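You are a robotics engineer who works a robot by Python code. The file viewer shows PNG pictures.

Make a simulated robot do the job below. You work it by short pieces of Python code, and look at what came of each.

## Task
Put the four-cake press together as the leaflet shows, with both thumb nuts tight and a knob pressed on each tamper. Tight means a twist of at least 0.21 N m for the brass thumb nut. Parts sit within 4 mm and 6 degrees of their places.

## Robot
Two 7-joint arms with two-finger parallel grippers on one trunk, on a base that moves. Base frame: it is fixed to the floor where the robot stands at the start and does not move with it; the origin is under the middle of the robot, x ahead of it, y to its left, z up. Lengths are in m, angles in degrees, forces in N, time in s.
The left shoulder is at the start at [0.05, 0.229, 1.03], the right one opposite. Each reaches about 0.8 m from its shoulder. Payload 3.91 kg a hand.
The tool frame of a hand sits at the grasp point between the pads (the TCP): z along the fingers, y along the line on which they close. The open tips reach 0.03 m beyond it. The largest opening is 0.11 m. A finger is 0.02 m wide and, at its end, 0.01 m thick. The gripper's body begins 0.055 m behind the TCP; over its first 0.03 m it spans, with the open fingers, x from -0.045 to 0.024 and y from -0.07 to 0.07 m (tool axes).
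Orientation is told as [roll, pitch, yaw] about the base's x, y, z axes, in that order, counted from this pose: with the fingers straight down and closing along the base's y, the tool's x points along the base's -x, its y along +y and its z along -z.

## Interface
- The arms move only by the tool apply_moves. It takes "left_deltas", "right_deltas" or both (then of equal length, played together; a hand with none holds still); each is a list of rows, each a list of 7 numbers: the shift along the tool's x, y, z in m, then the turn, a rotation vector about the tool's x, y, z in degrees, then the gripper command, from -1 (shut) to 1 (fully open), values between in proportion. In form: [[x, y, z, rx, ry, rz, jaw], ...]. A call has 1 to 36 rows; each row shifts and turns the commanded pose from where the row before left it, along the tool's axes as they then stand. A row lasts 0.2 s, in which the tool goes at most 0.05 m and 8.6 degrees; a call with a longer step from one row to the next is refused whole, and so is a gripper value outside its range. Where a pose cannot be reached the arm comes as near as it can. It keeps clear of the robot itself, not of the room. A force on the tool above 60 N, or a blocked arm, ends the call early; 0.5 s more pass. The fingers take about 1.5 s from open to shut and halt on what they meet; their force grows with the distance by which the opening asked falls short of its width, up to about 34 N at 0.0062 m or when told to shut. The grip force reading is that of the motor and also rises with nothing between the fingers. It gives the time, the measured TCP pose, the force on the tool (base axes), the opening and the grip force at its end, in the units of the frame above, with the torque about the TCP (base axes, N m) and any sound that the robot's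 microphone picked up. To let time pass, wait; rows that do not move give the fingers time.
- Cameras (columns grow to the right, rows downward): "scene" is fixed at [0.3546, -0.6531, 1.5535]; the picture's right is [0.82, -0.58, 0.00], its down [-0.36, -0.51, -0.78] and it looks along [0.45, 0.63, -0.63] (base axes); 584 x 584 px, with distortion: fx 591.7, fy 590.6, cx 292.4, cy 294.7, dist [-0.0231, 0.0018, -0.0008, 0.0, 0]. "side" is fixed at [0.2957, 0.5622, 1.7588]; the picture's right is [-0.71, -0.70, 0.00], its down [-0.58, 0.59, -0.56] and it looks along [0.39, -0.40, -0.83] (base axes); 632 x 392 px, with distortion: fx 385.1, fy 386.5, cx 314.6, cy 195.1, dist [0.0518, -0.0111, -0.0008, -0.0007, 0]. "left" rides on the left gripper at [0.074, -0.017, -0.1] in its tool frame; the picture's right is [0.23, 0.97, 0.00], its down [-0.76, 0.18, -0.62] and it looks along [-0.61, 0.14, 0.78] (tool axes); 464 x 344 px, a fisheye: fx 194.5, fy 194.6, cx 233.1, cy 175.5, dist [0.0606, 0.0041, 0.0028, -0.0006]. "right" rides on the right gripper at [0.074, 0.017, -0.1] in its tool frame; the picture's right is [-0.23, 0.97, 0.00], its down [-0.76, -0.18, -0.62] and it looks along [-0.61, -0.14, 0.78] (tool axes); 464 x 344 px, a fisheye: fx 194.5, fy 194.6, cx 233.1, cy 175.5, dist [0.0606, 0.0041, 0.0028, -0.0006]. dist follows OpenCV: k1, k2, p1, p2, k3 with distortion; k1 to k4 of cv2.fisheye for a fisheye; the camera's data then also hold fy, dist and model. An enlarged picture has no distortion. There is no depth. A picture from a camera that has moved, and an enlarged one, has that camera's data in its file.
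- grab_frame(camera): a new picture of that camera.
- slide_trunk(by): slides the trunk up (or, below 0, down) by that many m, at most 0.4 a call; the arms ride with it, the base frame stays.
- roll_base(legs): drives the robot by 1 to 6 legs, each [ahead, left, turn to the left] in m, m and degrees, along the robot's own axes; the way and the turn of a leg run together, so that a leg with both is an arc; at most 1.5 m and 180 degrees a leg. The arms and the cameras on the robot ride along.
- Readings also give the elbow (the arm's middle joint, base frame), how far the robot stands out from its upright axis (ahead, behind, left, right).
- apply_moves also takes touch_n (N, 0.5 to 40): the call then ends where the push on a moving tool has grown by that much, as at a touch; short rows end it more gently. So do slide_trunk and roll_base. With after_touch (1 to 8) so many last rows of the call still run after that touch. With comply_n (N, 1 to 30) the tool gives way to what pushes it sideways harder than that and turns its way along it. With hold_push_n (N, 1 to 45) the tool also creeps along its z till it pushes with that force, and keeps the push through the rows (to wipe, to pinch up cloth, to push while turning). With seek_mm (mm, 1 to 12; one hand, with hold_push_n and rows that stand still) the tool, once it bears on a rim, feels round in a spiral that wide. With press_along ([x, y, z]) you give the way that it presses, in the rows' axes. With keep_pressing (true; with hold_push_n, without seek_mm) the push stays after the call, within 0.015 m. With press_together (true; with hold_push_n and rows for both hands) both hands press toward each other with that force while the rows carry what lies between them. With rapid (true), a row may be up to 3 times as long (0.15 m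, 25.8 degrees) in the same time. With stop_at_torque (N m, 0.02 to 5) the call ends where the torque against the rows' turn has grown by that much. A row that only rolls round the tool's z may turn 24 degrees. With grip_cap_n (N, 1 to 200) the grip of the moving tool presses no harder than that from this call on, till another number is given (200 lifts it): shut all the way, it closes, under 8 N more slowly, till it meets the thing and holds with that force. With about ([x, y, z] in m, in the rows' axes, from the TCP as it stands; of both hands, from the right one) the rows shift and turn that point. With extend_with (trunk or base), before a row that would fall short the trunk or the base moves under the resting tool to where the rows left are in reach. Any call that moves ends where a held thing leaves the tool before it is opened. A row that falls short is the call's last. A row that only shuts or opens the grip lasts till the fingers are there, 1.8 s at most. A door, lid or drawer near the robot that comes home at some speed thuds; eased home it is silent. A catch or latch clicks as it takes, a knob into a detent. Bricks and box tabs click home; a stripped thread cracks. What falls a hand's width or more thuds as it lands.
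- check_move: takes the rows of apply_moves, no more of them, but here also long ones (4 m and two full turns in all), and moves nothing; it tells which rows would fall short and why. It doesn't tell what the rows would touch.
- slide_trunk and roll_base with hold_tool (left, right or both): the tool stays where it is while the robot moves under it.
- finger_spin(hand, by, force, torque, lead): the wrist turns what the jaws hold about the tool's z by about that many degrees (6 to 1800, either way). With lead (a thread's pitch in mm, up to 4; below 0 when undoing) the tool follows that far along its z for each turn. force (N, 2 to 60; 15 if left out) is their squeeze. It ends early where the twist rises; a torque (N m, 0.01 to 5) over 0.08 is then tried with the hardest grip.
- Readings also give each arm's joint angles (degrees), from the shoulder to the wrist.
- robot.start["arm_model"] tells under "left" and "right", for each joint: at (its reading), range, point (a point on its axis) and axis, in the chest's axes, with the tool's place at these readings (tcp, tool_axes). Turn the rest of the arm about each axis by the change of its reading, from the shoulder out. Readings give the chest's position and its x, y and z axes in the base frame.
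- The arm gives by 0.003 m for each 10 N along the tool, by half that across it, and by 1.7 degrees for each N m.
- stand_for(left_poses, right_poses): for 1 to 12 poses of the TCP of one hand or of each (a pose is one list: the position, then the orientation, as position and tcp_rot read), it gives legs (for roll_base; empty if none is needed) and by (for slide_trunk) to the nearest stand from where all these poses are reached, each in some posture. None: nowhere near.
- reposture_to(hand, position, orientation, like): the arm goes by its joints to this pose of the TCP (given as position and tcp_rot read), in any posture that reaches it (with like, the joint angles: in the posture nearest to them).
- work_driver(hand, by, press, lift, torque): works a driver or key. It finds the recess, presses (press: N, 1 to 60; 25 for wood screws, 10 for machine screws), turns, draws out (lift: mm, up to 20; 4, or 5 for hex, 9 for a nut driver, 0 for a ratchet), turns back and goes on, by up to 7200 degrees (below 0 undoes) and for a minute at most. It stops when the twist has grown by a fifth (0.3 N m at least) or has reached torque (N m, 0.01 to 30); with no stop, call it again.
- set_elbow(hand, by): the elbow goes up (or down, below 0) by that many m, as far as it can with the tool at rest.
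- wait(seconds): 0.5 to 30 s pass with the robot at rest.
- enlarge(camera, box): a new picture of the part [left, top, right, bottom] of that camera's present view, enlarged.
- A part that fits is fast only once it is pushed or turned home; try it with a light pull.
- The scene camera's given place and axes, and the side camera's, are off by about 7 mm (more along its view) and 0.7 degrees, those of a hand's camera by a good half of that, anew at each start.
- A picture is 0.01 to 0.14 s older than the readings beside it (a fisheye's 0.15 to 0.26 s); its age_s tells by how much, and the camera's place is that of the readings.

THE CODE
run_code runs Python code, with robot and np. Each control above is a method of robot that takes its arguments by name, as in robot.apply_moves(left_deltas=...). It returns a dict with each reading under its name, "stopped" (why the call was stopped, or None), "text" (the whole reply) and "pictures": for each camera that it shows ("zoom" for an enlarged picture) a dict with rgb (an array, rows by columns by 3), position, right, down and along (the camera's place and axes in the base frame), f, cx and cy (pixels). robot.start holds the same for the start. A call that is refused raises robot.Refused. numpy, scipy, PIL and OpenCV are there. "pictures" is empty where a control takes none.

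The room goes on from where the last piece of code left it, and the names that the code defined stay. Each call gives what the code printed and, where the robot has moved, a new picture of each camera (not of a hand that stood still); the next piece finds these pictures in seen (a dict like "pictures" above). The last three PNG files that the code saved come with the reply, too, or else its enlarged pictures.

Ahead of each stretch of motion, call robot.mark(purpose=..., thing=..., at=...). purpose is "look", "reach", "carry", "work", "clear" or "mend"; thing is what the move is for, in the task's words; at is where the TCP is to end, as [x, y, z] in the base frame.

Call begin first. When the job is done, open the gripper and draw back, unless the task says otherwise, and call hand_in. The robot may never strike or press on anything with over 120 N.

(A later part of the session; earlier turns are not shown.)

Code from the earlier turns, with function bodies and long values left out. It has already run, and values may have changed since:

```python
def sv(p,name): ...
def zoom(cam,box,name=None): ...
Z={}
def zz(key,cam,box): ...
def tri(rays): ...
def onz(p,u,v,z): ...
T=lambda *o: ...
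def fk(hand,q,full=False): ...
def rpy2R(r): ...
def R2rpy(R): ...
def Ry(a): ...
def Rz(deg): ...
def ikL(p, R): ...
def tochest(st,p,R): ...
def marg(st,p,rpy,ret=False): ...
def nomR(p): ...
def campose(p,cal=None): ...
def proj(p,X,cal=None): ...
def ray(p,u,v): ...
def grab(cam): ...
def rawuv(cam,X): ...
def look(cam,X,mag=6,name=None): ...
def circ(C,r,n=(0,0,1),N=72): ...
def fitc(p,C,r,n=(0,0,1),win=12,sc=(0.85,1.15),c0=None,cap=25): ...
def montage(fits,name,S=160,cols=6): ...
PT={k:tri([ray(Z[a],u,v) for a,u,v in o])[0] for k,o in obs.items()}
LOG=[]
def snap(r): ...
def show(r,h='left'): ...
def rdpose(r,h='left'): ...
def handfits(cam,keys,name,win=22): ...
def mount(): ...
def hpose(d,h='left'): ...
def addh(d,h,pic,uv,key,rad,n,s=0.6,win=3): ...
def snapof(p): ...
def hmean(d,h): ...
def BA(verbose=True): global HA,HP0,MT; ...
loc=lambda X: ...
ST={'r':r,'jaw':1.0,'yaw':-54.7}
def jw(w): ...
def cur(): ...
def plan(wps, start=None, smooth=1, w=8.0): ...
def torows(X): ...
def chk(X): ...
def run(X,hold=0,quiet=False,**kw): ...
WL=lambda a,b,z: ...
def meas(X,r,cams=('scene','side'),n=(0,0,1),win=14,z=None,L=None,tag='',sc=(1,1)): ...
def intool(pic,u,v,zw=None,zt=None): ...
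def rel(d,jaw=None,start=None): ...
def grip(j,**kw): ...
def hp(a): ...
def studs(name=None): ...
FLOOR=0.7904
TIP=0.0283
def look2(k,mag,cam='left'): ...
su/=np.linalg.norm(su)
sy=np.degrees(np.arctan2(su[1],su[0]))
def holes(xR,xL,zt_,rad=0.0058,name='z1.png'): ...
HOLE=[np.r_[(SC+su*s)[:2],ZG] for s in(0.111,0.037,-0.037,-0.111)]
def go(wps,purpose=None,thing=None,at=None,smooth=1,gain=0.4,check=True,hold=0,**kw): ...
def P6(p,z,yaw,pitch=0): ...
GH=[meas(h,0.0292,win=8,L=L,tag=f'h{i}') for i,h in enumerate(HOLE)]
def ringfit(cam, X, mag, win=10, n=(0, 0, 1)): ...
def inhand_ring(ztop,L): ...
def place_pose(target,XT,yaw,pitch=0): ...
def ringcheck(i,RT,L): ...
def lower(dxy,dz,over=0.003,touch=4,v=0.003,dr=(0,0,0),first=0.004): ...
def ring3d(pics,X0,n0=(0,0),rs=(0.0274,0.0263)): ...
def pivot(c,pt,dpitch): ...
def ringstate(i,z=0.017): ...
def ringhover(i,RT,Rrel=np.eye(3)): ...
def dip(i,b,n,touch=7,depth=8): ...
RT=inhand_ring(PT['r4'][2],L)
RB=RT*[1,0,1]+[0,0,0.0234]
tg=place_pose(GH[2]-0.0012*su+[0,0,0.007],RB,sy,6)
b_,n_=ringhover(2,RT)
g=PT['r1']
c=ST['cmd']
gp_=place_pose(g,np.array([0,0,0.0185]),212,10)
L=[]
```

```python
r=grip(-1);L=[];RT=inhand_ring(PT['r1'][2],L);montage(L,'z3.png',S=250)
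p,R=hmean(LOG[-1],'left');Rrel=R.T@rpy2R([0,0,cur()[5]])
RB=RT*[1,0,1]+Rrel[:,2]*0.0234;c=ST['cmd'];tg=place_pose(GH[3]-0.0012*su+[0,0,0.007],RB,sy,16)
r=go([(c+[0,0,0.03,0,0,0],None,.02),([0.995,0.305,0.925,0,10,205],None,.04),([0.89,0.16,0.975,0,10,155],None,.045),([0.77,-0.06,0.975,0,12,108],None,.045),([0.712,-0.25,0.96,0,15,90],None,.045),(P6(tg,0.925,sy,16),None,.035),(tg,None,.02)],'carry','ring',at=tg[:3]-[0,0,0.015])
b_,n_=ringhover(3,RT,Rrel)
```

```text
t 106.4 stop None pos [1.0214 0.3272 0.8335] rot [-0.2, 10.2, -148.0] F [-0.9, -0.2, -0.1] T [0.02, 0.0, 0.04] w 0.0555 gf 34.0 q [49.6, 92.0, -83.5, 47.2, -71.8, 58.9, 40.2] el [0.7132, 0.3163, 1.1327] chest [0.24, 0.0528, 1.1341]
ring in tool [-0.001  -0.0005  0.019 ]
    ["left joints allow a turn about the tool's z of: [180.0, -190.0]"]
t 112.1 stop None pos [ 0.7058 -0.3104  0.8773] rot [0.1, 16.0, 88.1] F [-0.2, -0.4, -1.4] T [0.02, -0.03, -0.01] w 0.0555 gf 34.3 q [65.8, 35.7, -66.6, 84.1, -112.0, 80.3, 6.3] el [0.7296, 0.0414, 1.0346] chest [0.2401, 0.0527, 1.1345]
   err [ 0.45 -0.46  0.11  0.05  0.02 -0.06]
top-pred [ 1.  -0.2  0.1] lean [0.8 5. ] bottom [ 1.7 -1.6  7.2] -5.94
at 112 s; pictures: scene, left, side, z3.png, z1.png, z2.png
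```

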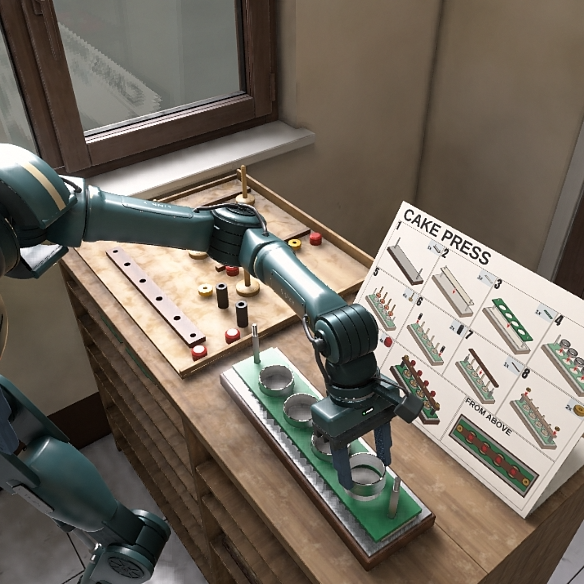

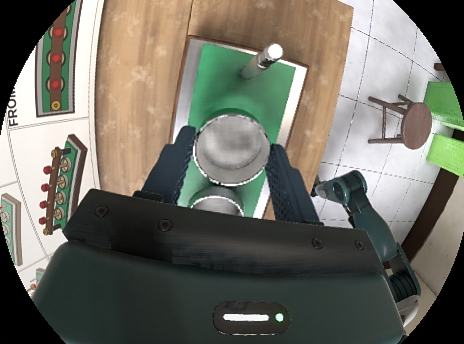

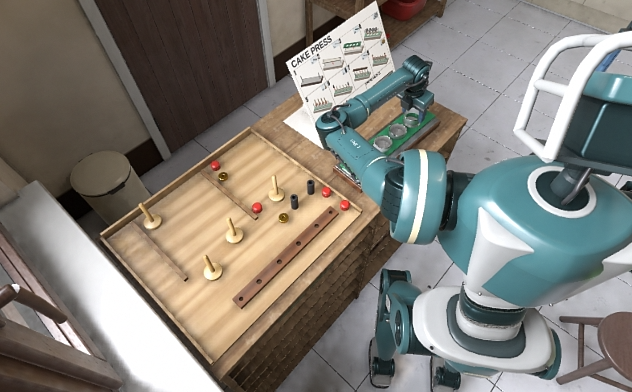

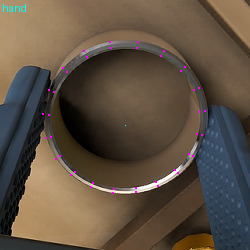

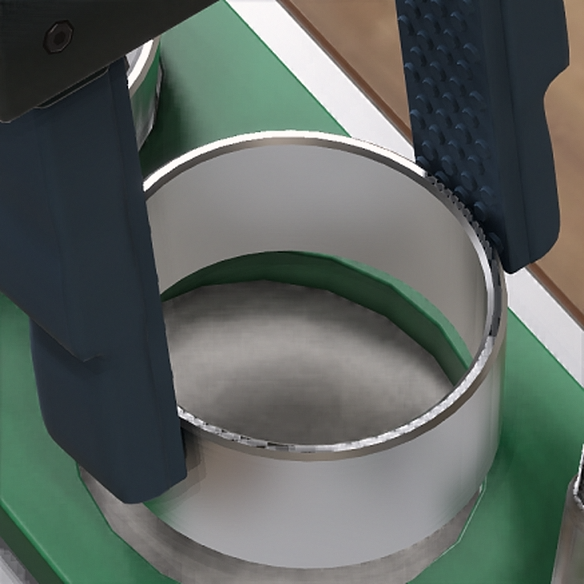

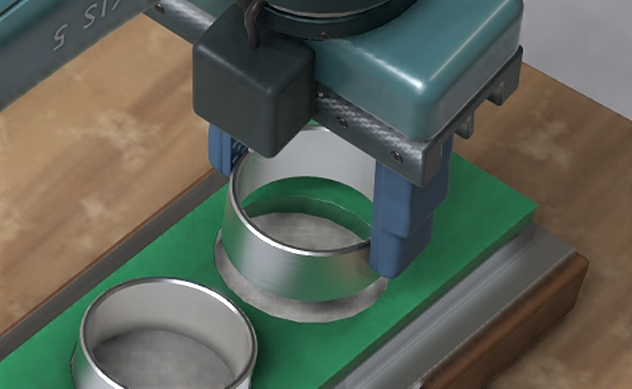

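```python
r=dip(3,b_,n_);ringstate(3,0.0155)
```

```text
t 114.9 stop None pos [ 0.7038 -0.3127  0.8618] rot [-0.2, 10.9, 88.2] F [0.7, 0.2, 2.0] T [0.1, -0.04, -0.01] w 0.0555 gf 33.9 q [66.7, 32.4, -68.6, 79.4, -112.1, 83.4, 5.6] el [0.7217, 0.0258, 1.0322] chest [0.2391, 0.052, 1.1348]
   err [ 0.46 -0.48  1.75 -0.25 -0.07  0.06]
    ["left joints allow a turn about the tool's z of: [180.0, -190.0]"]
13 rows; went down 0.015320729436171021
ring top [ 0.2  0.8 15. ] lean [-0.2 -0.7] -6.29
at 115 s; pictures: scene, left, side, z1.png, z2.png
```

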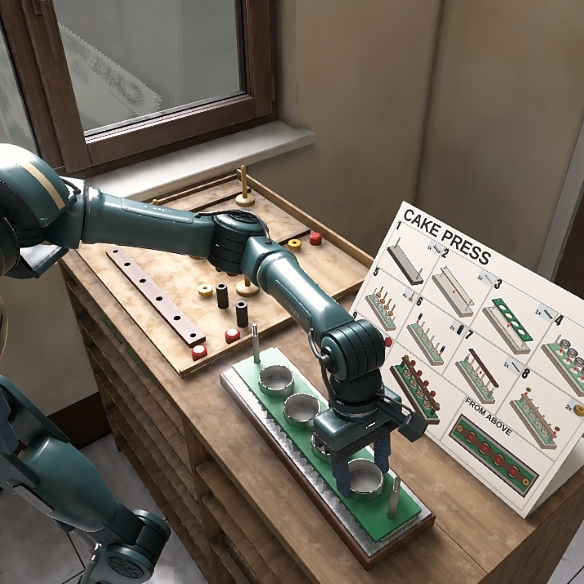

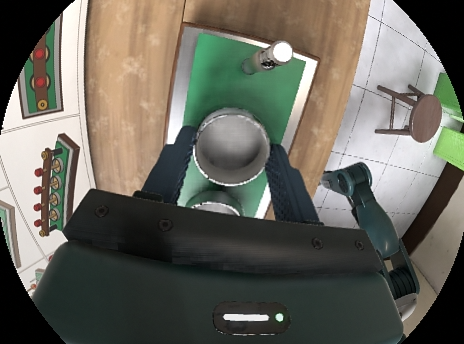

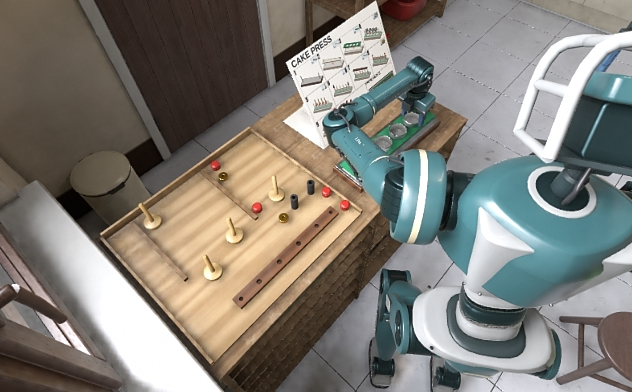

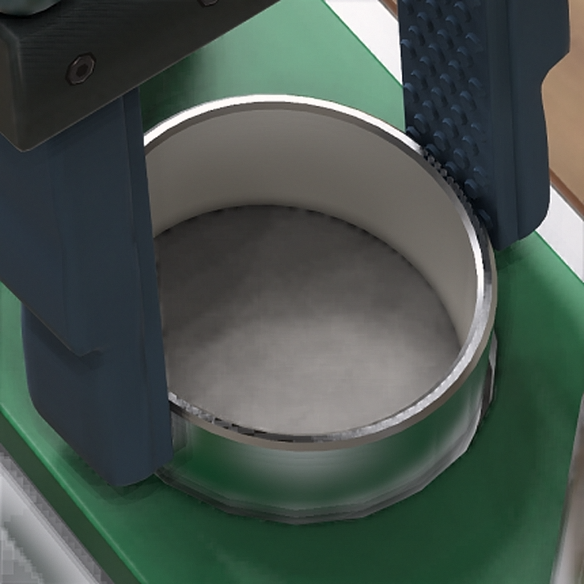

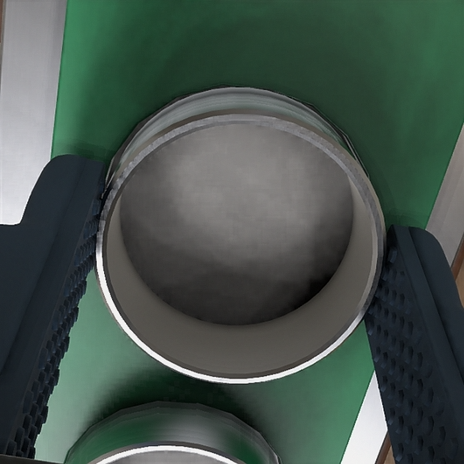

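```python
robot.mark(purpose='clear',thing='ring',at=[0.704,-0.30,0.95]);r=grip(jw(0.066))
Z['t']=look('side',PT['t2']-[0,0,0.085],10,'z1.png')
ZT=FLOOR+0.065+TIP
g=PT['t3'];c=ST['cmd']
r=go([(c+[0,0.006,0.04,0,0,0],None,.03),([0.715,-0.28,0.955,0,7,90],None,.045),([0.79,-0.04,0.97,0,0,105],jw(0.032),.045),(P6(g+[-0.003,-0.02,0],0.955,125),None,.045),(P6(g,0.92,125),None,.03),(P6(g,ZT,125),None,.018)],'reach','tamper')
RC=[]
for i in range(4):
    pics=[look('scene',GH[i]+[0,0,.015],10),look('side',GH[i]+[0,0,.015],10)];xc,n,q=ring3d(pics,GH[i]+[0,0,0.0153]);RC.append(xc);print(i,xc,np.round((xc-GH[i])*1000,1),np.round(np.degrees(n[:2]),1),round(q,2))
Z['u']=look('scene',PT['t2']-[0,0,0.085],10,'z2.png');Z['v']=look('left',g-[0,0,0.06],3,'z3.png')
```

```text
t 115.6 stop None pos [ 0.7031 -0.3124  0.8591] rot [-0.1, 11.2, 88.2] F [0.6, -0.6, -0.2] T [-0.05, -0.01, 0.04] w 0.0656 gf 0.0 q [66.4, 32.4, -68.6, 79.5, -112.2, 83.0, 5.5] el [0.7237, 0.0258, 1.0342] chest [0.2392, 0.0519, 1.1347]
    ["left joints allow a turn about the tool's z of: [160.0, -170.0]"]
t 119.6 stop None pos [0.8278 0.1828 0.8831] rot [0.1, 0.3, 125.0] F [-0.8, -1.1, -0.1] T [-0.02, -0.01, -0.03] w 0.0322 gf 0.0 q [61.1, 114.0, -84.4, 111.0, -86.3, 66.1, -3.3] el [0.6396, 0.3917, 1.1913] chest [0.2407, 0.0533, 1.1377]
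   err [-0.57  0.21 -0.65  0.08  0.28 -0.01]
0 [ 0.7119 -0.0929  0.8445] [ 0.1 -0.9 15.8] [-0.5 -0.5] -8.25
1 [ 0.7085 -0.1677  0.8445] [-0.9 -0.7 16. ] [-0.5 -0.6] -8.33
2 [ 0.7072 -0.241   0.8445] [ 0.2 -0.1 16.1] [-0.5 -0.4] -8.48
3 [ 0.7039 -0.3145  0.8446] [-0.7  0.2 16.1] [-0.5 -0.6] -8.25
at 120 s; pictures: scene, left, side, z1.png, z2.png, z3.png
```

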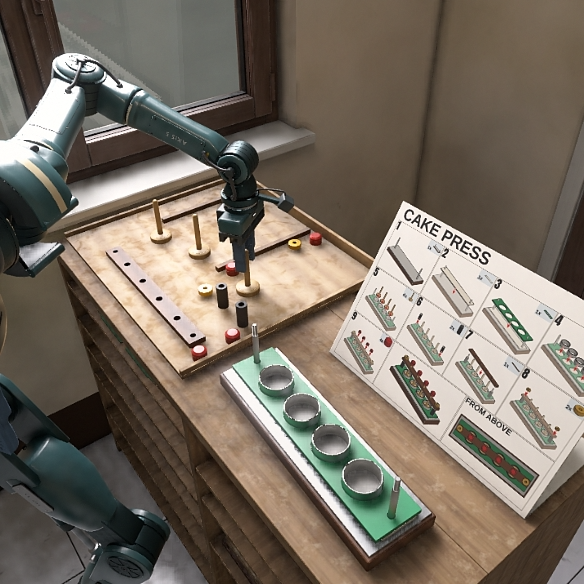

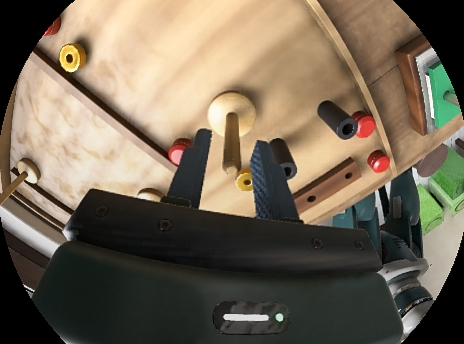

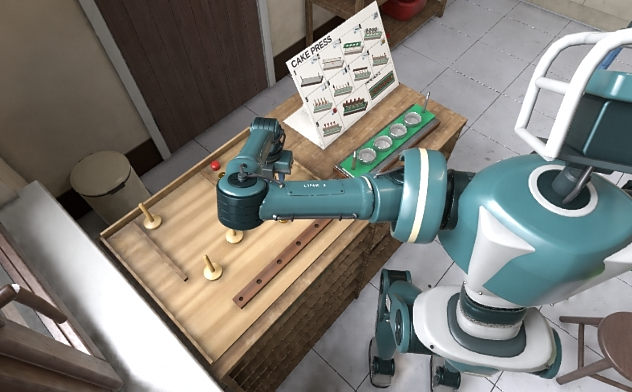

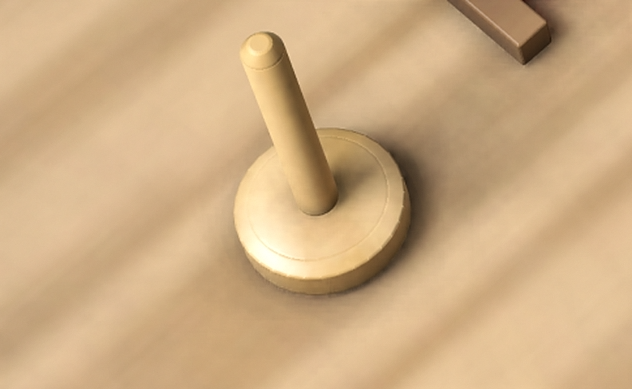

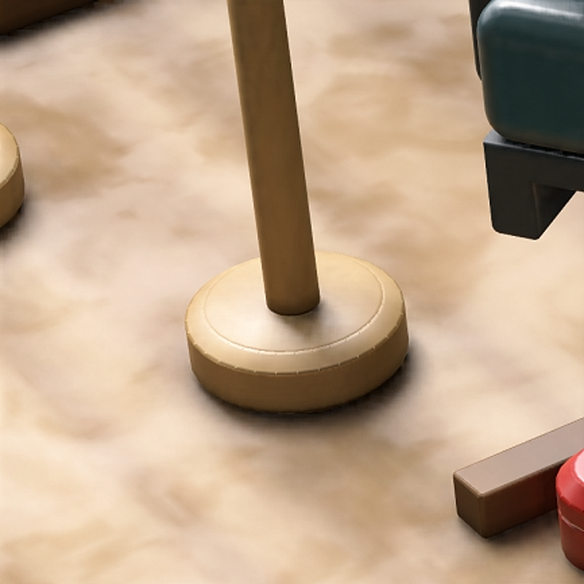

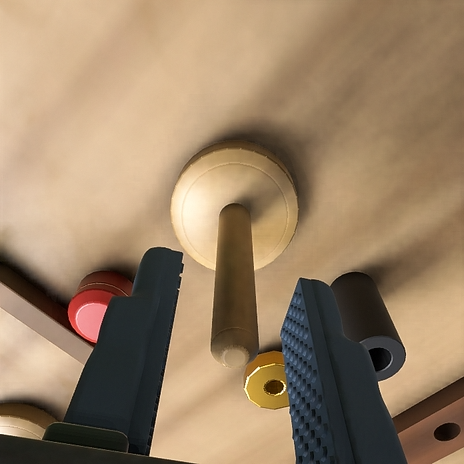

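```python
X0=np.r_[PT['t2'][:2],FLOOR+0.011];fs=[fitc(Z[k],X0,0.0247,win=8,sc=(0.95,1.05)) for k in('t','u')];x,e=tri([ray(f['p'],*f['uv']) for f in fs]);print(x,x-X0,e,[f['r'] for f in fs])
DR=np.mean([f['r'] for f in fs]);DZ=x[2]-FLOOR;DB=(x-X0)*[1,1,0]
montage(list(zip('ab',fs)),'z3.png',S=300)
r=grip(-1)
def inhand_disc(g,zrim):
    X0=np.r_[g[:2],zrim];f=fitc(look('left',X0,4),X0,DR,win=10,sc=(1,1));p,R=hpose(LOG[-1]);x=onz(f['p'],*f['uv'],zrim);p2,R2=hmean(LOG[-1],'left')
    print('disc in tool',R.T@(x-p),'by reading',R2.T@(X0-p2));return R.T@(x-p),R2.T@rpy2R([0,0,cur()[5]])
DT,Rrel=inhand_disc(PT['t3'],FLOOR+DZ)
c=ST['cmd'];tg=place_pose(RC[0]+[0,0,DZ+0.005],DT*[1,0,1],100)
r=go([(P6(c,0.915,c[5]),None,.02),([0.822,0.15,0.97,0,0,122],None,.04),([0.795,-0.05,0.975,0,0,105],None,.045),(P6(tg+[0.012,0,0,0,0,0],0.97,100),None,.03),(P6(tg,0.955,100),None,.02),(tg,None,.015)],'carry','tamper',at=tg[:3]-[0,0,0.029])
def dischover(i):
    p,R=hmean(LOG[-1],'left');X=p+R@DT;n=-(R@Rrel)[:,2];fs=[fitc(look(cm,X,10),X,DR,n,win=12,sc=(1,1)) for cm in('scene','side')];fs.append(fitc(look('left',X,4),X,DR,n,win=8,sc=(1,1)))
    montage(list(zip(('scene','side','left'),fs)),'z1.png',S=300)
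    x,e=tri([ray(f['p'],*f['uv']) for f in fs[:2]]);x=x-DB
    print('pred',np.round((X-RC[i])*1000,1),'tri',np.round((x-RC[i])*1000,1),np.round(e[0]*1000,1),[np.round((onz(f['p'],*f['uv'],X[2])-RC[i])*1000,1)[:2].tolist() for f in fs]);return x,X,fs
x_,X_,fs=dischover(0)
```

```text
[0.8112 0.3568 0.8027] [ 0.0001 -0.0001  0.0013] [np.float64(9.177764087740247e-05), np.float64(9.177764087721863e-05)] [np.float64(0.024238115926090247), np.float64(0.02400118755993141)]
t 120.4 stop None pos [0.827  0.1819 0.8833] rot [0.1, 0.3, 125.0] F [-0.2, -1.6, -0.4] T [-0.05, 0.04, -0.01] w 0.0109 gf 33.8 q [61.1, 114.1, -84.2, 111.1, -86.3, 66.3, -3.3] el [0.6396, 0.3917, 1.1913] chest [0.2407, 0.0533, 1.1377]
disc in tool [ 0.0005 -0.0002  0.0829] by reading [ 0.0001 -0.0015  0.0817]
    ["left joints allow a turn about the tool's z of: [190.0, -150.0]"]
t 123.6 stop None pos [ 0.7128 -0.092   0.9448] rot [0.0, -0.2, 100.0] F [0.0, -0.3, -0.4] T [0.0, 0.0, 0.01] w 0.0109 gf 34.0 q [66.2, 67.2, -61.1, 117.8, -94.8, 100.3, 22.6] el [0.7603, 0.1999, 1.0826] chest [0.2395, 0.0521, 1.1289]
   err [ 0.77  0.14  0.04  0.05 -0.17 -0.01]
pred [ 0.9  0.4 17.4] tri [ 0.7 -0.1 18.1] 0.1 [[1.3, 0.5], [1.0, -0.7], [0.4, 0.2]]
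at 124 s; pictures: scene, left, side, z3.png, z1.png
```

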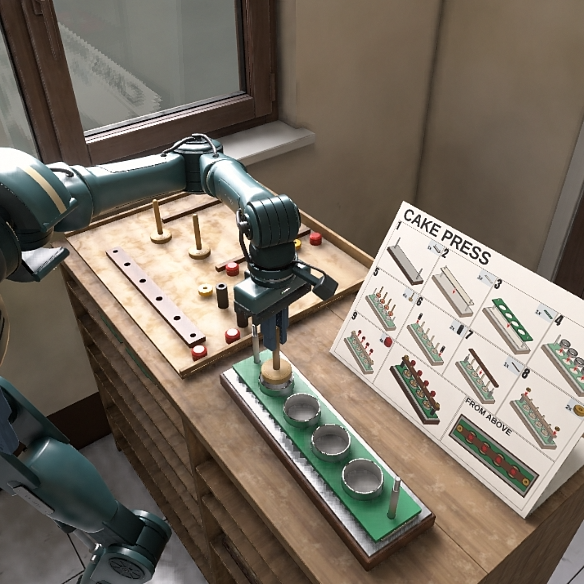

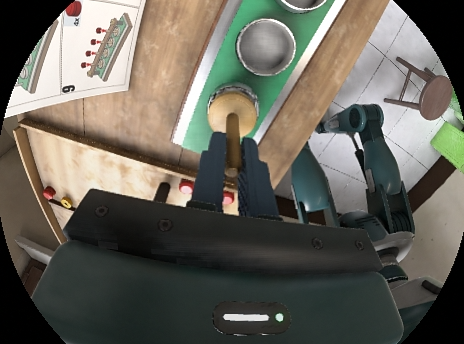

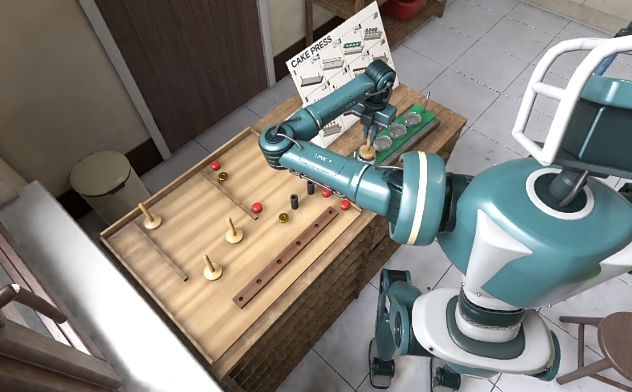

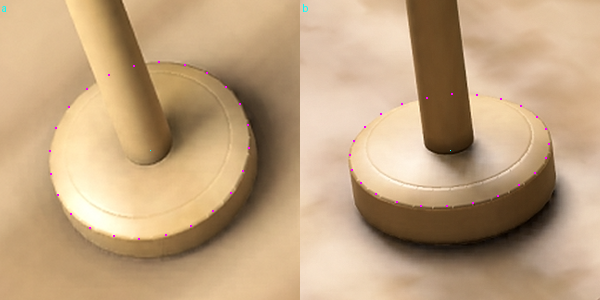

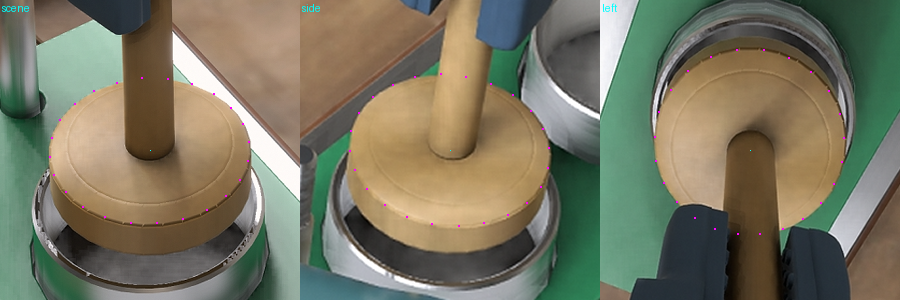

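```python
def settamper(i,x):
    tgt=(RC[i]+HOLE[i])/2;z0=cur()[2];dz=x[2]-DZ-(RC[i][2]-0.024)
    c=ST['cmd'].copy();c1=c+np.r_[(tgt-x)[:2],-0.004,0,0,0];c2=c1.copy();c2[2]=c[2]-dz+0.004;c3=c1.copy();c3[2]=c[2]-dz-0.003
    r=go([(c1,None,.004),(c2,None,.005),(c3,None,.002)],smooth=0,check=False,gain=0.2,touch_n=4);print('went down',z0-cur()[2],'expected',dz);return abs(z0-cur()[2]-dz)<0.0025
ok=settamper(0,x_)
```

```text
["left joints allow a turn about the tool's z of: [190.0, -150.0]", "stopped in row 9 (left hand): the force on the tool changed by as much as was asked; the commanded pose now lies on the row's line, as far along as the tool got"]
t 126.2 stop stopped in row 9 (left hand): the force on the tool changed by as much as was asked; the commanded pose now lies on the row's line, as far along as the tool got pos [ 0.7117 -0.0928  0.9131] rot [0.0, -0.2, 100.0] F [0.2, 0.2, 0.3] T [-0.03, 0.0, -0.02] w 0.0109 gf 33.6 q [62.6, 67.5, -62.8, 117.9, -98.1, 96.3, 22.3] el [0.7546, 0.2042, 1.0733] chest [0.2394, 0.0521, 1.1289]
   err [ 0.15 -0.48 -0.01  0.01 -0.08  0.03]
went down 0.03103277009629357 expected 0.02982345065295311
at 126 s; pictures: scene, left, side
```

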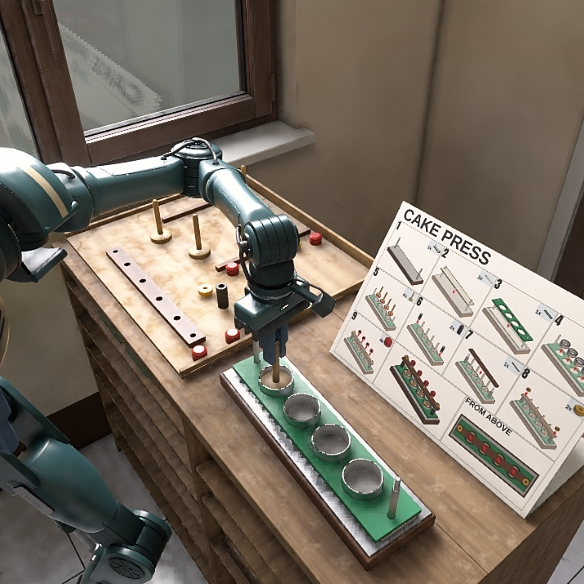

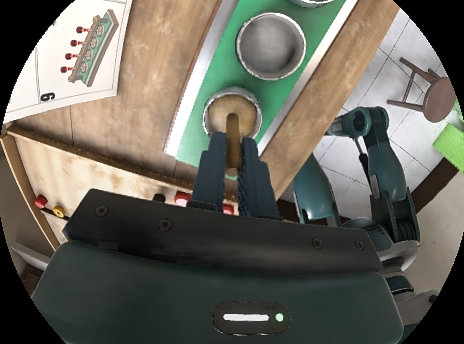

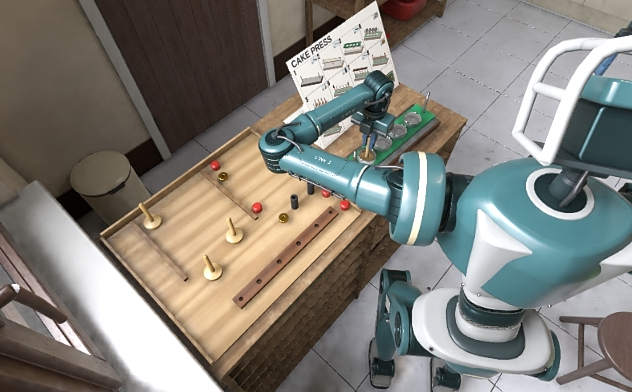

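```python
robot.mark(purpose='clear',thing='tamper',at=[0.712,-0.093,0.965]);r=grip(jw(0.032))
g=PT['t2'];c=ST['cmd']
r=go([(P6(c,0.965,c[5]),None,.03),([0.765,0.0,0.975,0,0,108],None,.045),([0.815,0.22,0.965,0,0,135],None,.045),(P6(g+[0,-0.015,0],0.95,150),None,.045),(P6(g,0.92,150),None,.03),(P6(g,ZT,150),None,.018)],'reach','tamper')
e=(cur()-P6(g,ZT,150))[:3];assert np.abs(e).max()<0.004
r=grip(-1);DT,Rrel=inhand_disc(g,FLOOR+DZ)
c=ST['cmd'];tg=place_pose(RC[1]+[0,0,DZ+0.005],DT*[1,0,1],100)
r=go([(P6(c,0.91,c[5]),None,.02),([0.818,0.30,0.96,0,0,145],None,.04),([0.82,0.12,0.975,0,0,122],None,.045),([0.79,-0.11,0.975,0,0,105],None,.045),(P6(tg+[0.012,-0.002,0,0,0,0],0.97,100),None,.03),(P6(tg,0.955,100),None,.02),(tg,None,.015)],'carry','tamper',at=tg[:3]-[0,0,0.029])
x_,X_,fs=dischover(1)
```

```text
t 126.7 stop None pos [ 0.7116 -0.0928  0.913 ] rot [0.0, -0.2, 100.0] F [0.2, 0.7, 0.7] T [-0.02, -0.03, -0.01] w 0.0318 gf 0.1 q [62.6, 67.5, -62.8, 118.0, -98.1, 96.3, 22.3] el [0.7546, 0.2042, 1.0733] chest [0.2394, 0.0521, 1.1289]
    ["left joints allow a turn about the tool's z of: [160.0, -280.0]"]
t 130.4 stop None pos [0.8119 0.3582 0.8839] rot [-0.2, 0.3, 149.9] F [0.8, 0.5, 0.4] T [0.03, -0.01, 0.0] w 0.0318 gf 0.1 q [70.5, 133.2, -97.4, 101.3, -80.5, 66.1, -9.9] el [0.5431, 0.4367, 1.1899] chest [0.2392, 0.0524, 1.1265]
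   err [ 0.89  1.37  0.38 -0.13  0.29 -0.14]
t 131.1 stop None pos [0.8118 0.3579 0.8838] rot [-0.2, 0.3, 149.9] F [0.4, -0.3, 0.1] T [-0.01, -0.01, 0.01] w 0.0107 gf 33.9 q [70.5, 133.2, -97.4, 101.4, -80.5, 66.0, -9.9] el [0.5431, 0.4367, 1.1899] chest [0.2392, 0.0524, 1.1265]
disc in tool [-0.0001 -0.0003  0.0814] by reading [-0.0005  0.0015  0.0812]
    ["left joints allow a turn about the tool's z of: [190.0, -150.0]"]
t 135.4 stop None pos [ 0.7083 -0.1679  0.942 ] rot [0.0, 0.0, 100.2] F [-1.2, -0.2, -1.1] T [0.0, 0.03, -0.03] w 0.0107 gf 34.1 q [70.8, 52.7, -64.2, 105.5, -98.6, 102.8, 24.2] el [0.7579, 0.1195, 1.0696] chest [0.2393, 0.0523, 1.1268]
   err [-0.45 -0.56 -0.37  0.02 -0.01  0.19]
pred [-0.2 -0.5 17. ] tri [ 0.1 -0.8 17.7] 0.2 [[0.8, -0.3], [0.4, -1.5], [-0.8, -0.3]]
at 135 s; pictures: scene, left, side, z1.png
```

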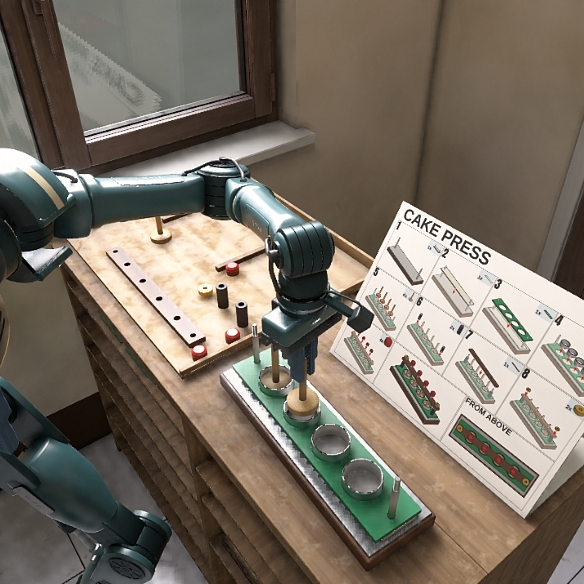

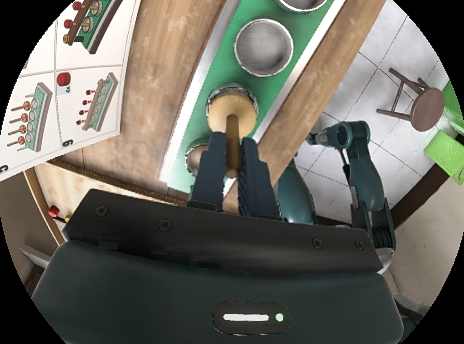

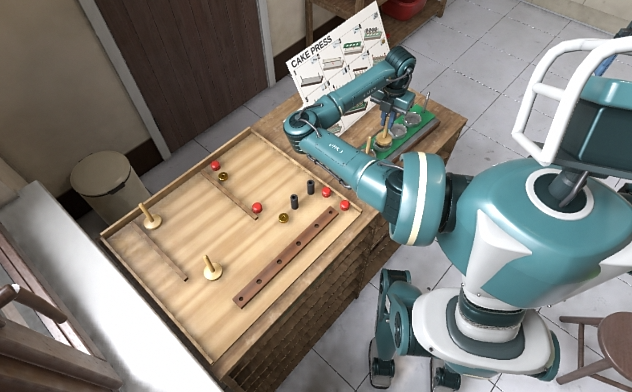

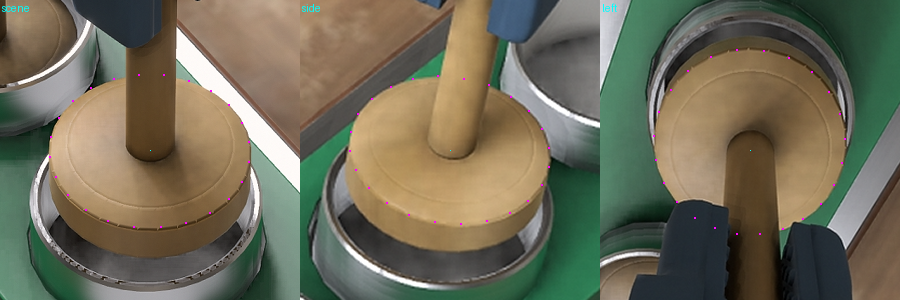

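```python
ok=settamper(1,x_);assert ok
robot.mark(purpose='clear',thing='tamper',at=[0.709,-0.167,0.965]);r=grip(jw(0.032))
g=PT['t1'];c=ST['cmd']
r=go([(P6(c,0.965,c[5]),None,.03),([0.775,-0.06,0.975,0,0,108],None,.045),([0.83,0.22,0.96,0,0,140],None,.045),(P6(g+[0.012,-0.02,0],0.945,170),None,.045),(P6(g,0.92,172),None,.03),(P6(g,ZT,172),None,.018)],'reach','tamper')
e=(cur()-P6(g,ZT,172))[:3];assert np.abs(e).max()<0.004
r=grip(-1);DT,Rrel=inhand_disc(g,FLOOR+DZ)
c=ST['cmd'];tg=place_pose(RC[2]+[0,0,DZ+0.005],DT*[1,0,1],100)
r=go([(P6(c+[0.002,-0.002,0,0,0,0],0.905,c[5]),None,.02),([0.80,0.39,0.95,0,0,162],None,.04),([0.83,0.15,0.975,0,0,128],None,.045),([0.79,-0.18,0.975,0,0,105],None,.045),(P6(tg+[0.012,-0.002,0,0,0,0],0.97,100),None,.03),(P6(tg,0.955,100),None,.02),(tg,None,.015)],'carry','tamper',at=tg[:3]-[0,0,0.029])
x_,X_,fs=dischover(2)
```

```text
["left joints allow a turn about the tool's z of: [190.0, -150.0]", "stopped in row 9 (left hand): the force on the tool changed by as much as was asked; the commanded pose now lies on the row's line, as far along as the tool got"]
t 138.0 stop stopped in row 9 (left hand): the force on the tool changed by as much as was asked; the commanded pose now lies on the row's line, as far along as the tool got pos [ 0.7095 -0.1669  0.9148] rot [0.0, 0.0, 100.2] F [0.1, -0.1, -0.4] T [-0.03, 0.01, -0.02] w 0.0107 gf 33.8 q [67.6, 53.1, -65.6, 105.5, -101.2, 99.2, 23.6] el [0.7569, 0.1271, 1.057] chest [0.2392, 0.0524, 1.1268]
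   err [ 0.91 -0.46  0.   -0.02  0.03  0.1 ]
went down 0.02821402540135365 expected 0.029382826986701804
t 138.6 stop None pos [ 0.7094 -0.1669  0.9147] rot [0.0, 0.0, 100.2] F [0.2, -0.7, 1.0] T [-0.01, -0.02, 0.02] w 0.0319 gf 0.0 q [67.6, 53.1, -65.6, 105.5, -101.3, 99.2, 23.6] el [0.7569, 0.1271, 1.057] chest [0.2392, 0.0524, 1.1268]
    ["left joints allow a turn about the tool's z of: [160.0, -260.0]"]
t 143.1 stop None pos [0.7717 0.4637 0.8799] rot [0.3, 0.0, 171.7] F [0.5, 0.3, 0.0] T [-0.02, -0.02, 0.01] w 0.0319 gf 0.1 q [75.8, 142.6, -103.6, 91.9, -78.3, 67.8, -7.9] el [0.4899, 0.4467, 1.1798] chest [0.2393, 0.0524, 1.1261]
   err [ 2.11  0.36 -3.77  0.36 -0.04 -0.3 ]
t 143.9 stop None pos [0.7717 0.4636 0.8799] rot [0.3, 0.0, 172.2] F [0.4, -0.6, -0.3] T [0.0, -0.02, 0.0] w 0.0105 gf 34.4 q [75.7, 142.6, -103.6, 91.9, -78.2, 67.8, -7.4] el [0.4929, 0.4485, 1.1799] chest [0.2392, 0.0524, 1.1261]
disc in tool [-0.0012 -0.0001  0.0779] by reading [-0.0021  0.0002  0.0775]
    ["left joints allow a turn about the tool's z of: [190.0, -150.0]"]
t 149.0 stop None pos [ 0.71   -0.2428  0.9385] rot [0.1, 0.1, 100.3] F [-0.2, -0.2, -1.0] T [0.0, -0.03, 0.0] w 0.0105 gf 34.1 q [76.9, 40.2, -71.0, 89.1, -100.3, 100.1, 21.4] el [0.7467, 0.0491, 1.0774] chest [0.2398, 0.0529, 1.1294]
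   err [ 2.9  -0.97 -1.8   0.08  0.11  0.28]
pred [ 2.9 -1.1 15.5] tri [ 2.7 -0.4 16.1] 0.3 [[3.4, -0.1], [2.8, -0.9], [3.2, -1.2]]
at 149 s; pictures: scene, left, side, z1.png
```

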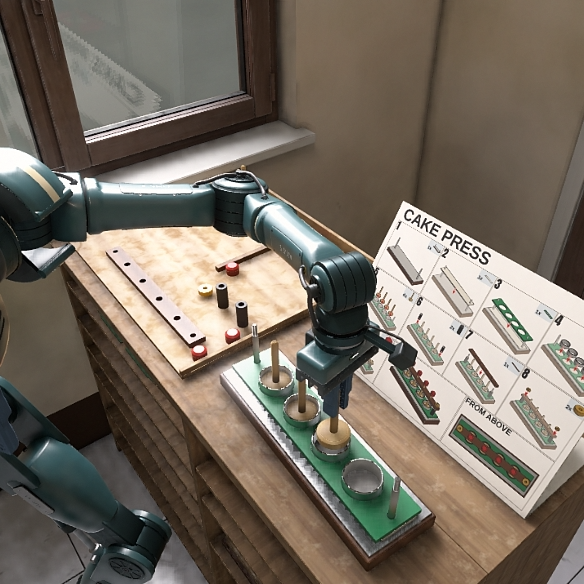

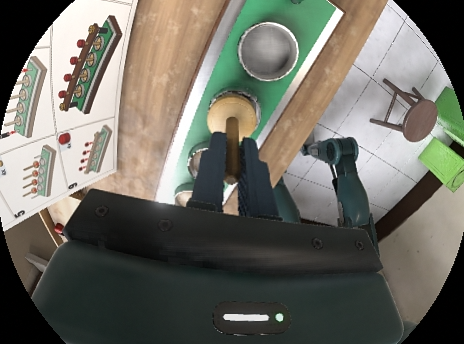

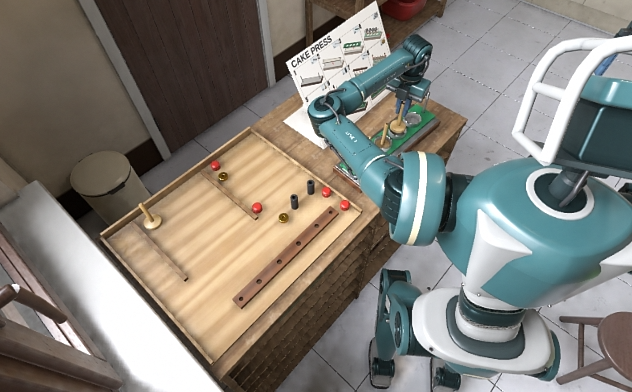

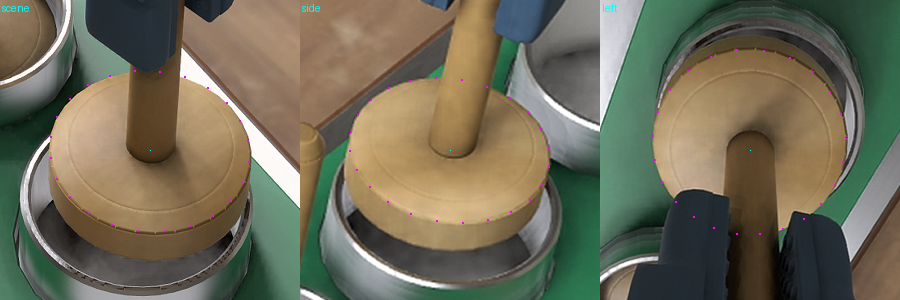

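```python
def settamper(i,x):
    tgt=(RC[i]+HOLE[i])/2;z0=cur()[2];dz=x[2]-DZ-(RC[i][2]-0.024);first=np.clip(dz-0.024-0.0025,0.0005,0.004)
    c=ST['cmd'].copy();c1=c+np.r_[(tgt-x)[:2],-first,0,0,0];c2=c1.copy();c2[2]=c[2]-dz+0.004;c3=c1.copy();c3[2]=c[2]-dz-0.003
    r=go([(c1,None,.0025),(c2,None,.005),(c3,None,.002)],smooth=0,check=False,gain=0.2,touch_n=4);print('went down',z0-cur()[2],'expected',dz);return abs(z0-cur()[2]-dz)<0.0025
ok=settamper(2,x_);assert ok
robot.mark(purpose='clear',thing='tamper',at=[0.707,-0.241,0.965]);r=grip(jw(0.032))
g=PT['t4'];c=ST['cmd'];gp_=place_pose(np.r_[g[:2],0.870],np.array([0,0,0.012]),212,24);zt4=rpy2R(gp_[3:])[:,2]
r=go([(P6(c,0.965,c[5]),None,.03),([0.775,-0.13,0.975,0,0,108],None,.045),([0.87,0.18,0.965,0,8,158],None,.045),(gp_+np.r_[-zt4*0.06,0,0,-3],None,.045),(gp_+np.r_[-zt4*0.03,0,0,0],None,.03),(gp_,None,.018)],'reach','tamper')
```

```text
["left joints allow a turn about the tool's z of: [190.0, -150.0]", "stopped in row 10 (left hand): the force on the tool changed by as much as was asked; the commanded pose now lies on the row's line, as far along as the tool got"]
t 151.7 stop stopped in row 10 (left hand): the force on the tool changed by as much as was asked; the commanded pose now lies on the row's line, as far along as the tool got pos [ 0.7059 -0.242   0.9102] rot [0.1, 0.1, 100.3] F [-0.1, -0.5, -0.1] T [0.04, 0.0, -0.02] w 0.0105 gf 34.2 q [74.1, 40.3, -72.1, 89.8, -102.2, 97.1, 21.9] el [0.7469, 0.0514, 1.0679] chest [0.2398, 0.0529, 1.1293]
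   err [-0.24 -0.55  0.01  0.1   0.07  0.14]
went down 0.027797150008152416 expected 0.02779552092963622
t 152.5 stop None pos [ 0.7059 -0.242   0.9102] rot [0.1, 0.1, 100.3] F [-0.5, 0.2, 0.0] T [0.01, -0.01, -0.03] w 0.0319 gf 0.0 q [74.1, 40.3, -72.1, 89.8, -102.2, 97.1, 21.9] el [0.7469, 0.0514, 1.0679] chest [0.2398, 0.0529, 1.1294]
    ["left joints allow a turn about the tool's z of: [200.0, -140.0]"]
t 157.5 stop None pos [1.0093 0.4872 0.8818] rot [-0.2, 24.0, -148.2] F [0.4, 0.4, -0.8] T [0.02, 0.02, -0.02] w 0.0319 gf 0.1 q [78.4, 106.7, -106.6, 45.5, -78.7, 51.3, 26.9] el [0.6647, 0.3772, 1.1374] chest [0.2402, 0.0515, 1.1276]
   err [ 0.92 -0.36  1.21 -0.23 -0.03 -0.23]
at 157 s; pictures: scene, left, side
```

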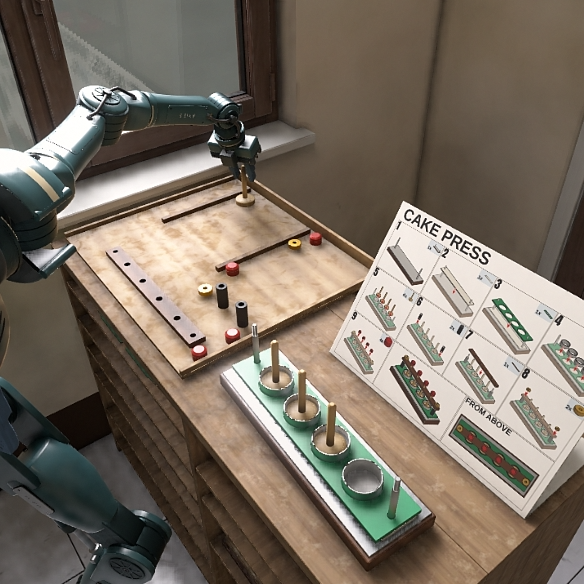

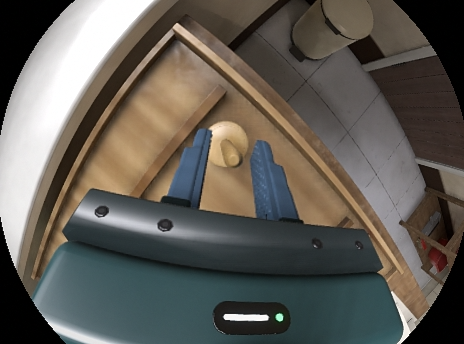

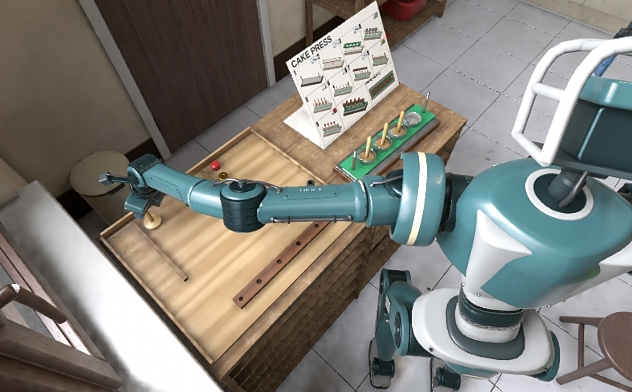

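```python
r=grip(-1);p,R=hmean(LOG[-1],'left');DT=R.T@(np.r_[g[:2],FLOOR+DZ]-p);print(DT);DT[1]=0;Rrel=R.T@rpy2R([0,0,cur()[5]])
c=ST['cmd'];tg=place_pose(RC[3]+[0,0,DZ+0.007],DT,122,24);print(tg)
r=go([(c+[0,0,0.025,0,0,0],None,.02),([0.975,0.43,0.95,0,24,203],None,.04),([0.88,0.15,0.972,0,24,160],None,.045),([0.79,-0.25,0.972,0,24,125],None,.045),(P6(tg+[0.012,-0.002,0,0,0,0],0.968,122,24),None,.03),(P6(tg,0.953,122,24),None,.02),(tg,None,.015)],'carry','tamper',at=tg[:3]-[0,0,0.031])
x_,X_,fs=dischover(3)
```

```text
t 158.2 stop None pos [1.0092 0.4872 0.8818] rot [-0.2, 24.0, -148.2] F [0.6, 0.5, -0.3] T [0.01, 0.01, 0.01] w 0.0108 gf 34.1 q [78.4, 106.7, -106.6, 45.5, -78.7, 51.3, 26.9] el [0.6647, 0.3772, 1.1374] chest [0.2401, 0.0515, 1.1275]
[-0.0283 -0.0005  0.0743]
[  0.7016  -0.3108   0.9433   0.      24.     122.    ]
    ["left joints allow a turn about the tool's z of: [230.0, -150.0]"]
t 163.7 stop None pos [ 0.7009 -0.3105  0.9418] rot [-0.1, 24.0, 121.9] F [0.5, -0.2, 0.2] T [-0.04, 0.01, -0.02] w 0.0108 gf 33.9 q [75.3, 37.7, -72.4, 95.5, -119.7, 84.5, 51.3] el [0.7444, 0.0391, 1.0734] chest [0.2391, 0.0535, 1.1301]
   err [-1.02  0.18 -0.45 -0.14  0.02 -0.1 ]
pred [-0.9  0.2 18.9] tri [ 0.5  0.5 18.6] 0.2 [[0.6, 0.3], [0.3, 0.7], [-1.1, 0.4]]
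at 164 s; pictures: scene, left, side, z1.png
```

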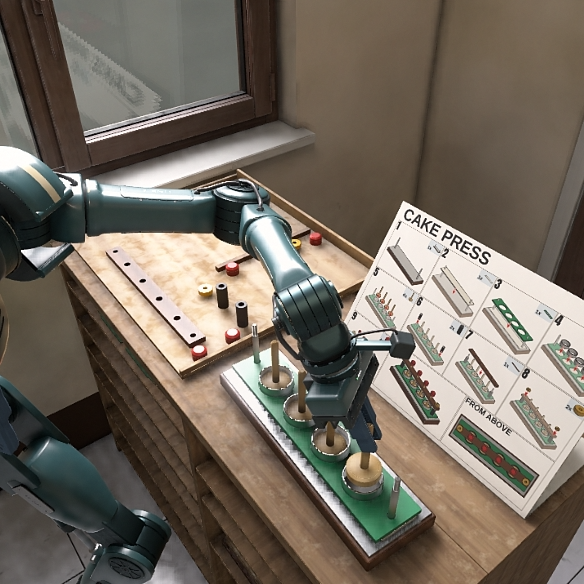

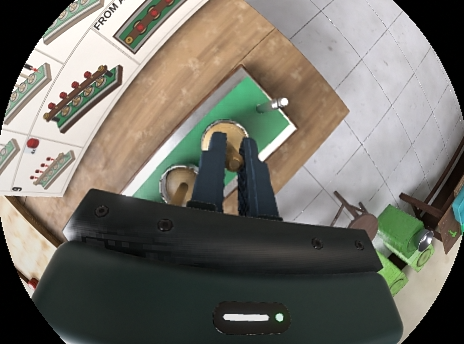

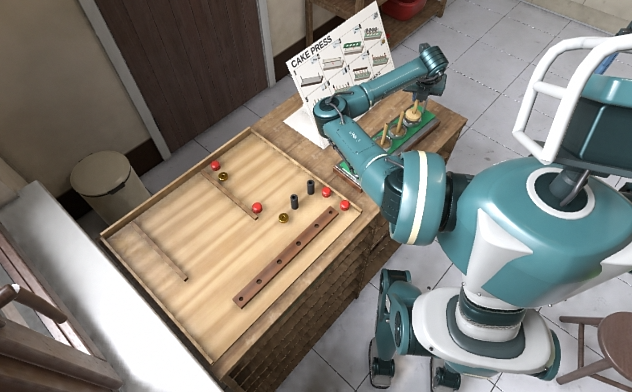

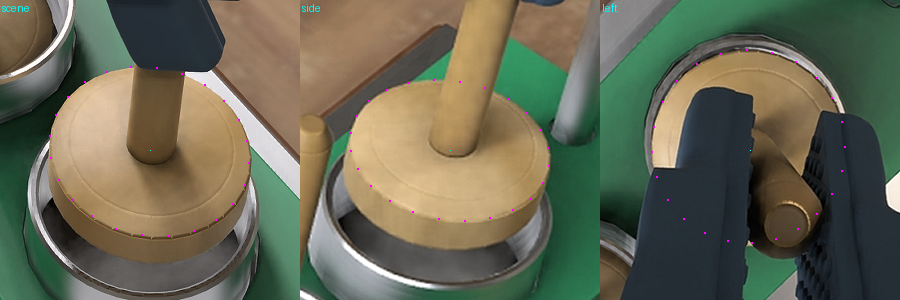

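```python
ok=settamper(3,x_);assert ok
robot.mark(purpose='clear',thing='tamper',at=[0.70,-0.30,0.965]);r=grip(jw(0.040))
ZS=FLOOR+0.028+TIP
g=PT['sp2'];c=ST['cmd']
r=go([(c+[0,0,0.055,0,0,0],None,.03),([0.76,-0.22,0.975,0,15,118],None,.045),([0.785,-0.02,0.965,0,0,115],None,.045),(P6(g+[0.003,-0.012,0],0.92,115),None,.045),(P6(g,0.88,115),None,.03),(P6(g,ZS,115),None,.016)],'reach','spacer')
def stems(name='z1.png'):
    L=[];o=[]
    for i in range(4):
        x=meas(np.r_[HOLE[i][:2],0.9225],0.003,win=10,L=L,tag=f't{i}');o.append(x)
    montage(L,name,cols=8,S=120);print(np.round((np.array(o)-HOLE)[:,:2]*1000,1));return o
TS=stems();o=studs()
```

```text
["left joints allow a turn about the tool's z of: [230.0, -150.0]"]
t 165.8 stop None pos [ 0.7014 -0.3128  0.9137] rot [-0.1, 24.2, 122.0] F [-0.1, 0.0, 3.4] T [-0.04, 0.11, 0.01] w 0.0108 gf 34.0 q [72.3, 37.4, -73.7, 94.7, -122.4, 81.2, 51.7] el [0.7397, 0.0376, 1.0586] chest [0.239, 0.0536, 1.1302]
   err [ 0.62 -1.3   3.55 -0.05  0.16 -0.06]
went down 0.029459781203196367 expected 0.030282478386687517
t 166.6 stop None pos [ 0.7004 -0.311   0.9094] rot [0.0, 24.3, 122.0] F [-0.2, -0.6, -0.3] T [-0.02, 0.04, -0.04] w 0.04 gf 0.0 q [71.9, 37.6, -73.8, 95.0, -122.8, 80.8, 52.0] el [0.7429, 0.044, 1.0565] chest [0.2392, 0.0535, 1.1301]
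    ["left joints allow a turn about the tool's z of: [180.0, -160.0]"]
t 170.3 stop None pos [0.7636 0.1001 0.8466] rot [-0.2, 0.0, 114.8] F [-0.7, 0.1, -0.3] T [-0.01, 0.01, -0.03] w 0.04 gf 0.1 q [58.6, 104.8, -83.4, 123.4, -97.1, 66.0, 10.3] el [0.6768, 0.3609, 1.1605] chest [0.2404, 0.0526, 1.1284]
   err [-0.7   0.14 -0.13 -0.14 -0.06 -0.2 ]
t0 [ 0.7111 -0.0924  0.9229] miss [0.2 0.2]
t1 [ 0.7086 -0.1671  0.9228] miss [0.1 0.1]
t2 [ 0.705  -0.2408  0.9229] miss [0.1 0.1]
t3 [ 0.7039 -0.316   0.9227] miss [0.1 0.1]
[[-0.2  0.2]
 [-0.3 -0.5]
 [-1.5 -0.2]
 [-0.2 -1.5]]
studs moved mm [-0.1 -0.   0. ] [-0.  0.  0.]
at 170 s; pictures: scene, left, side, z1.png
```

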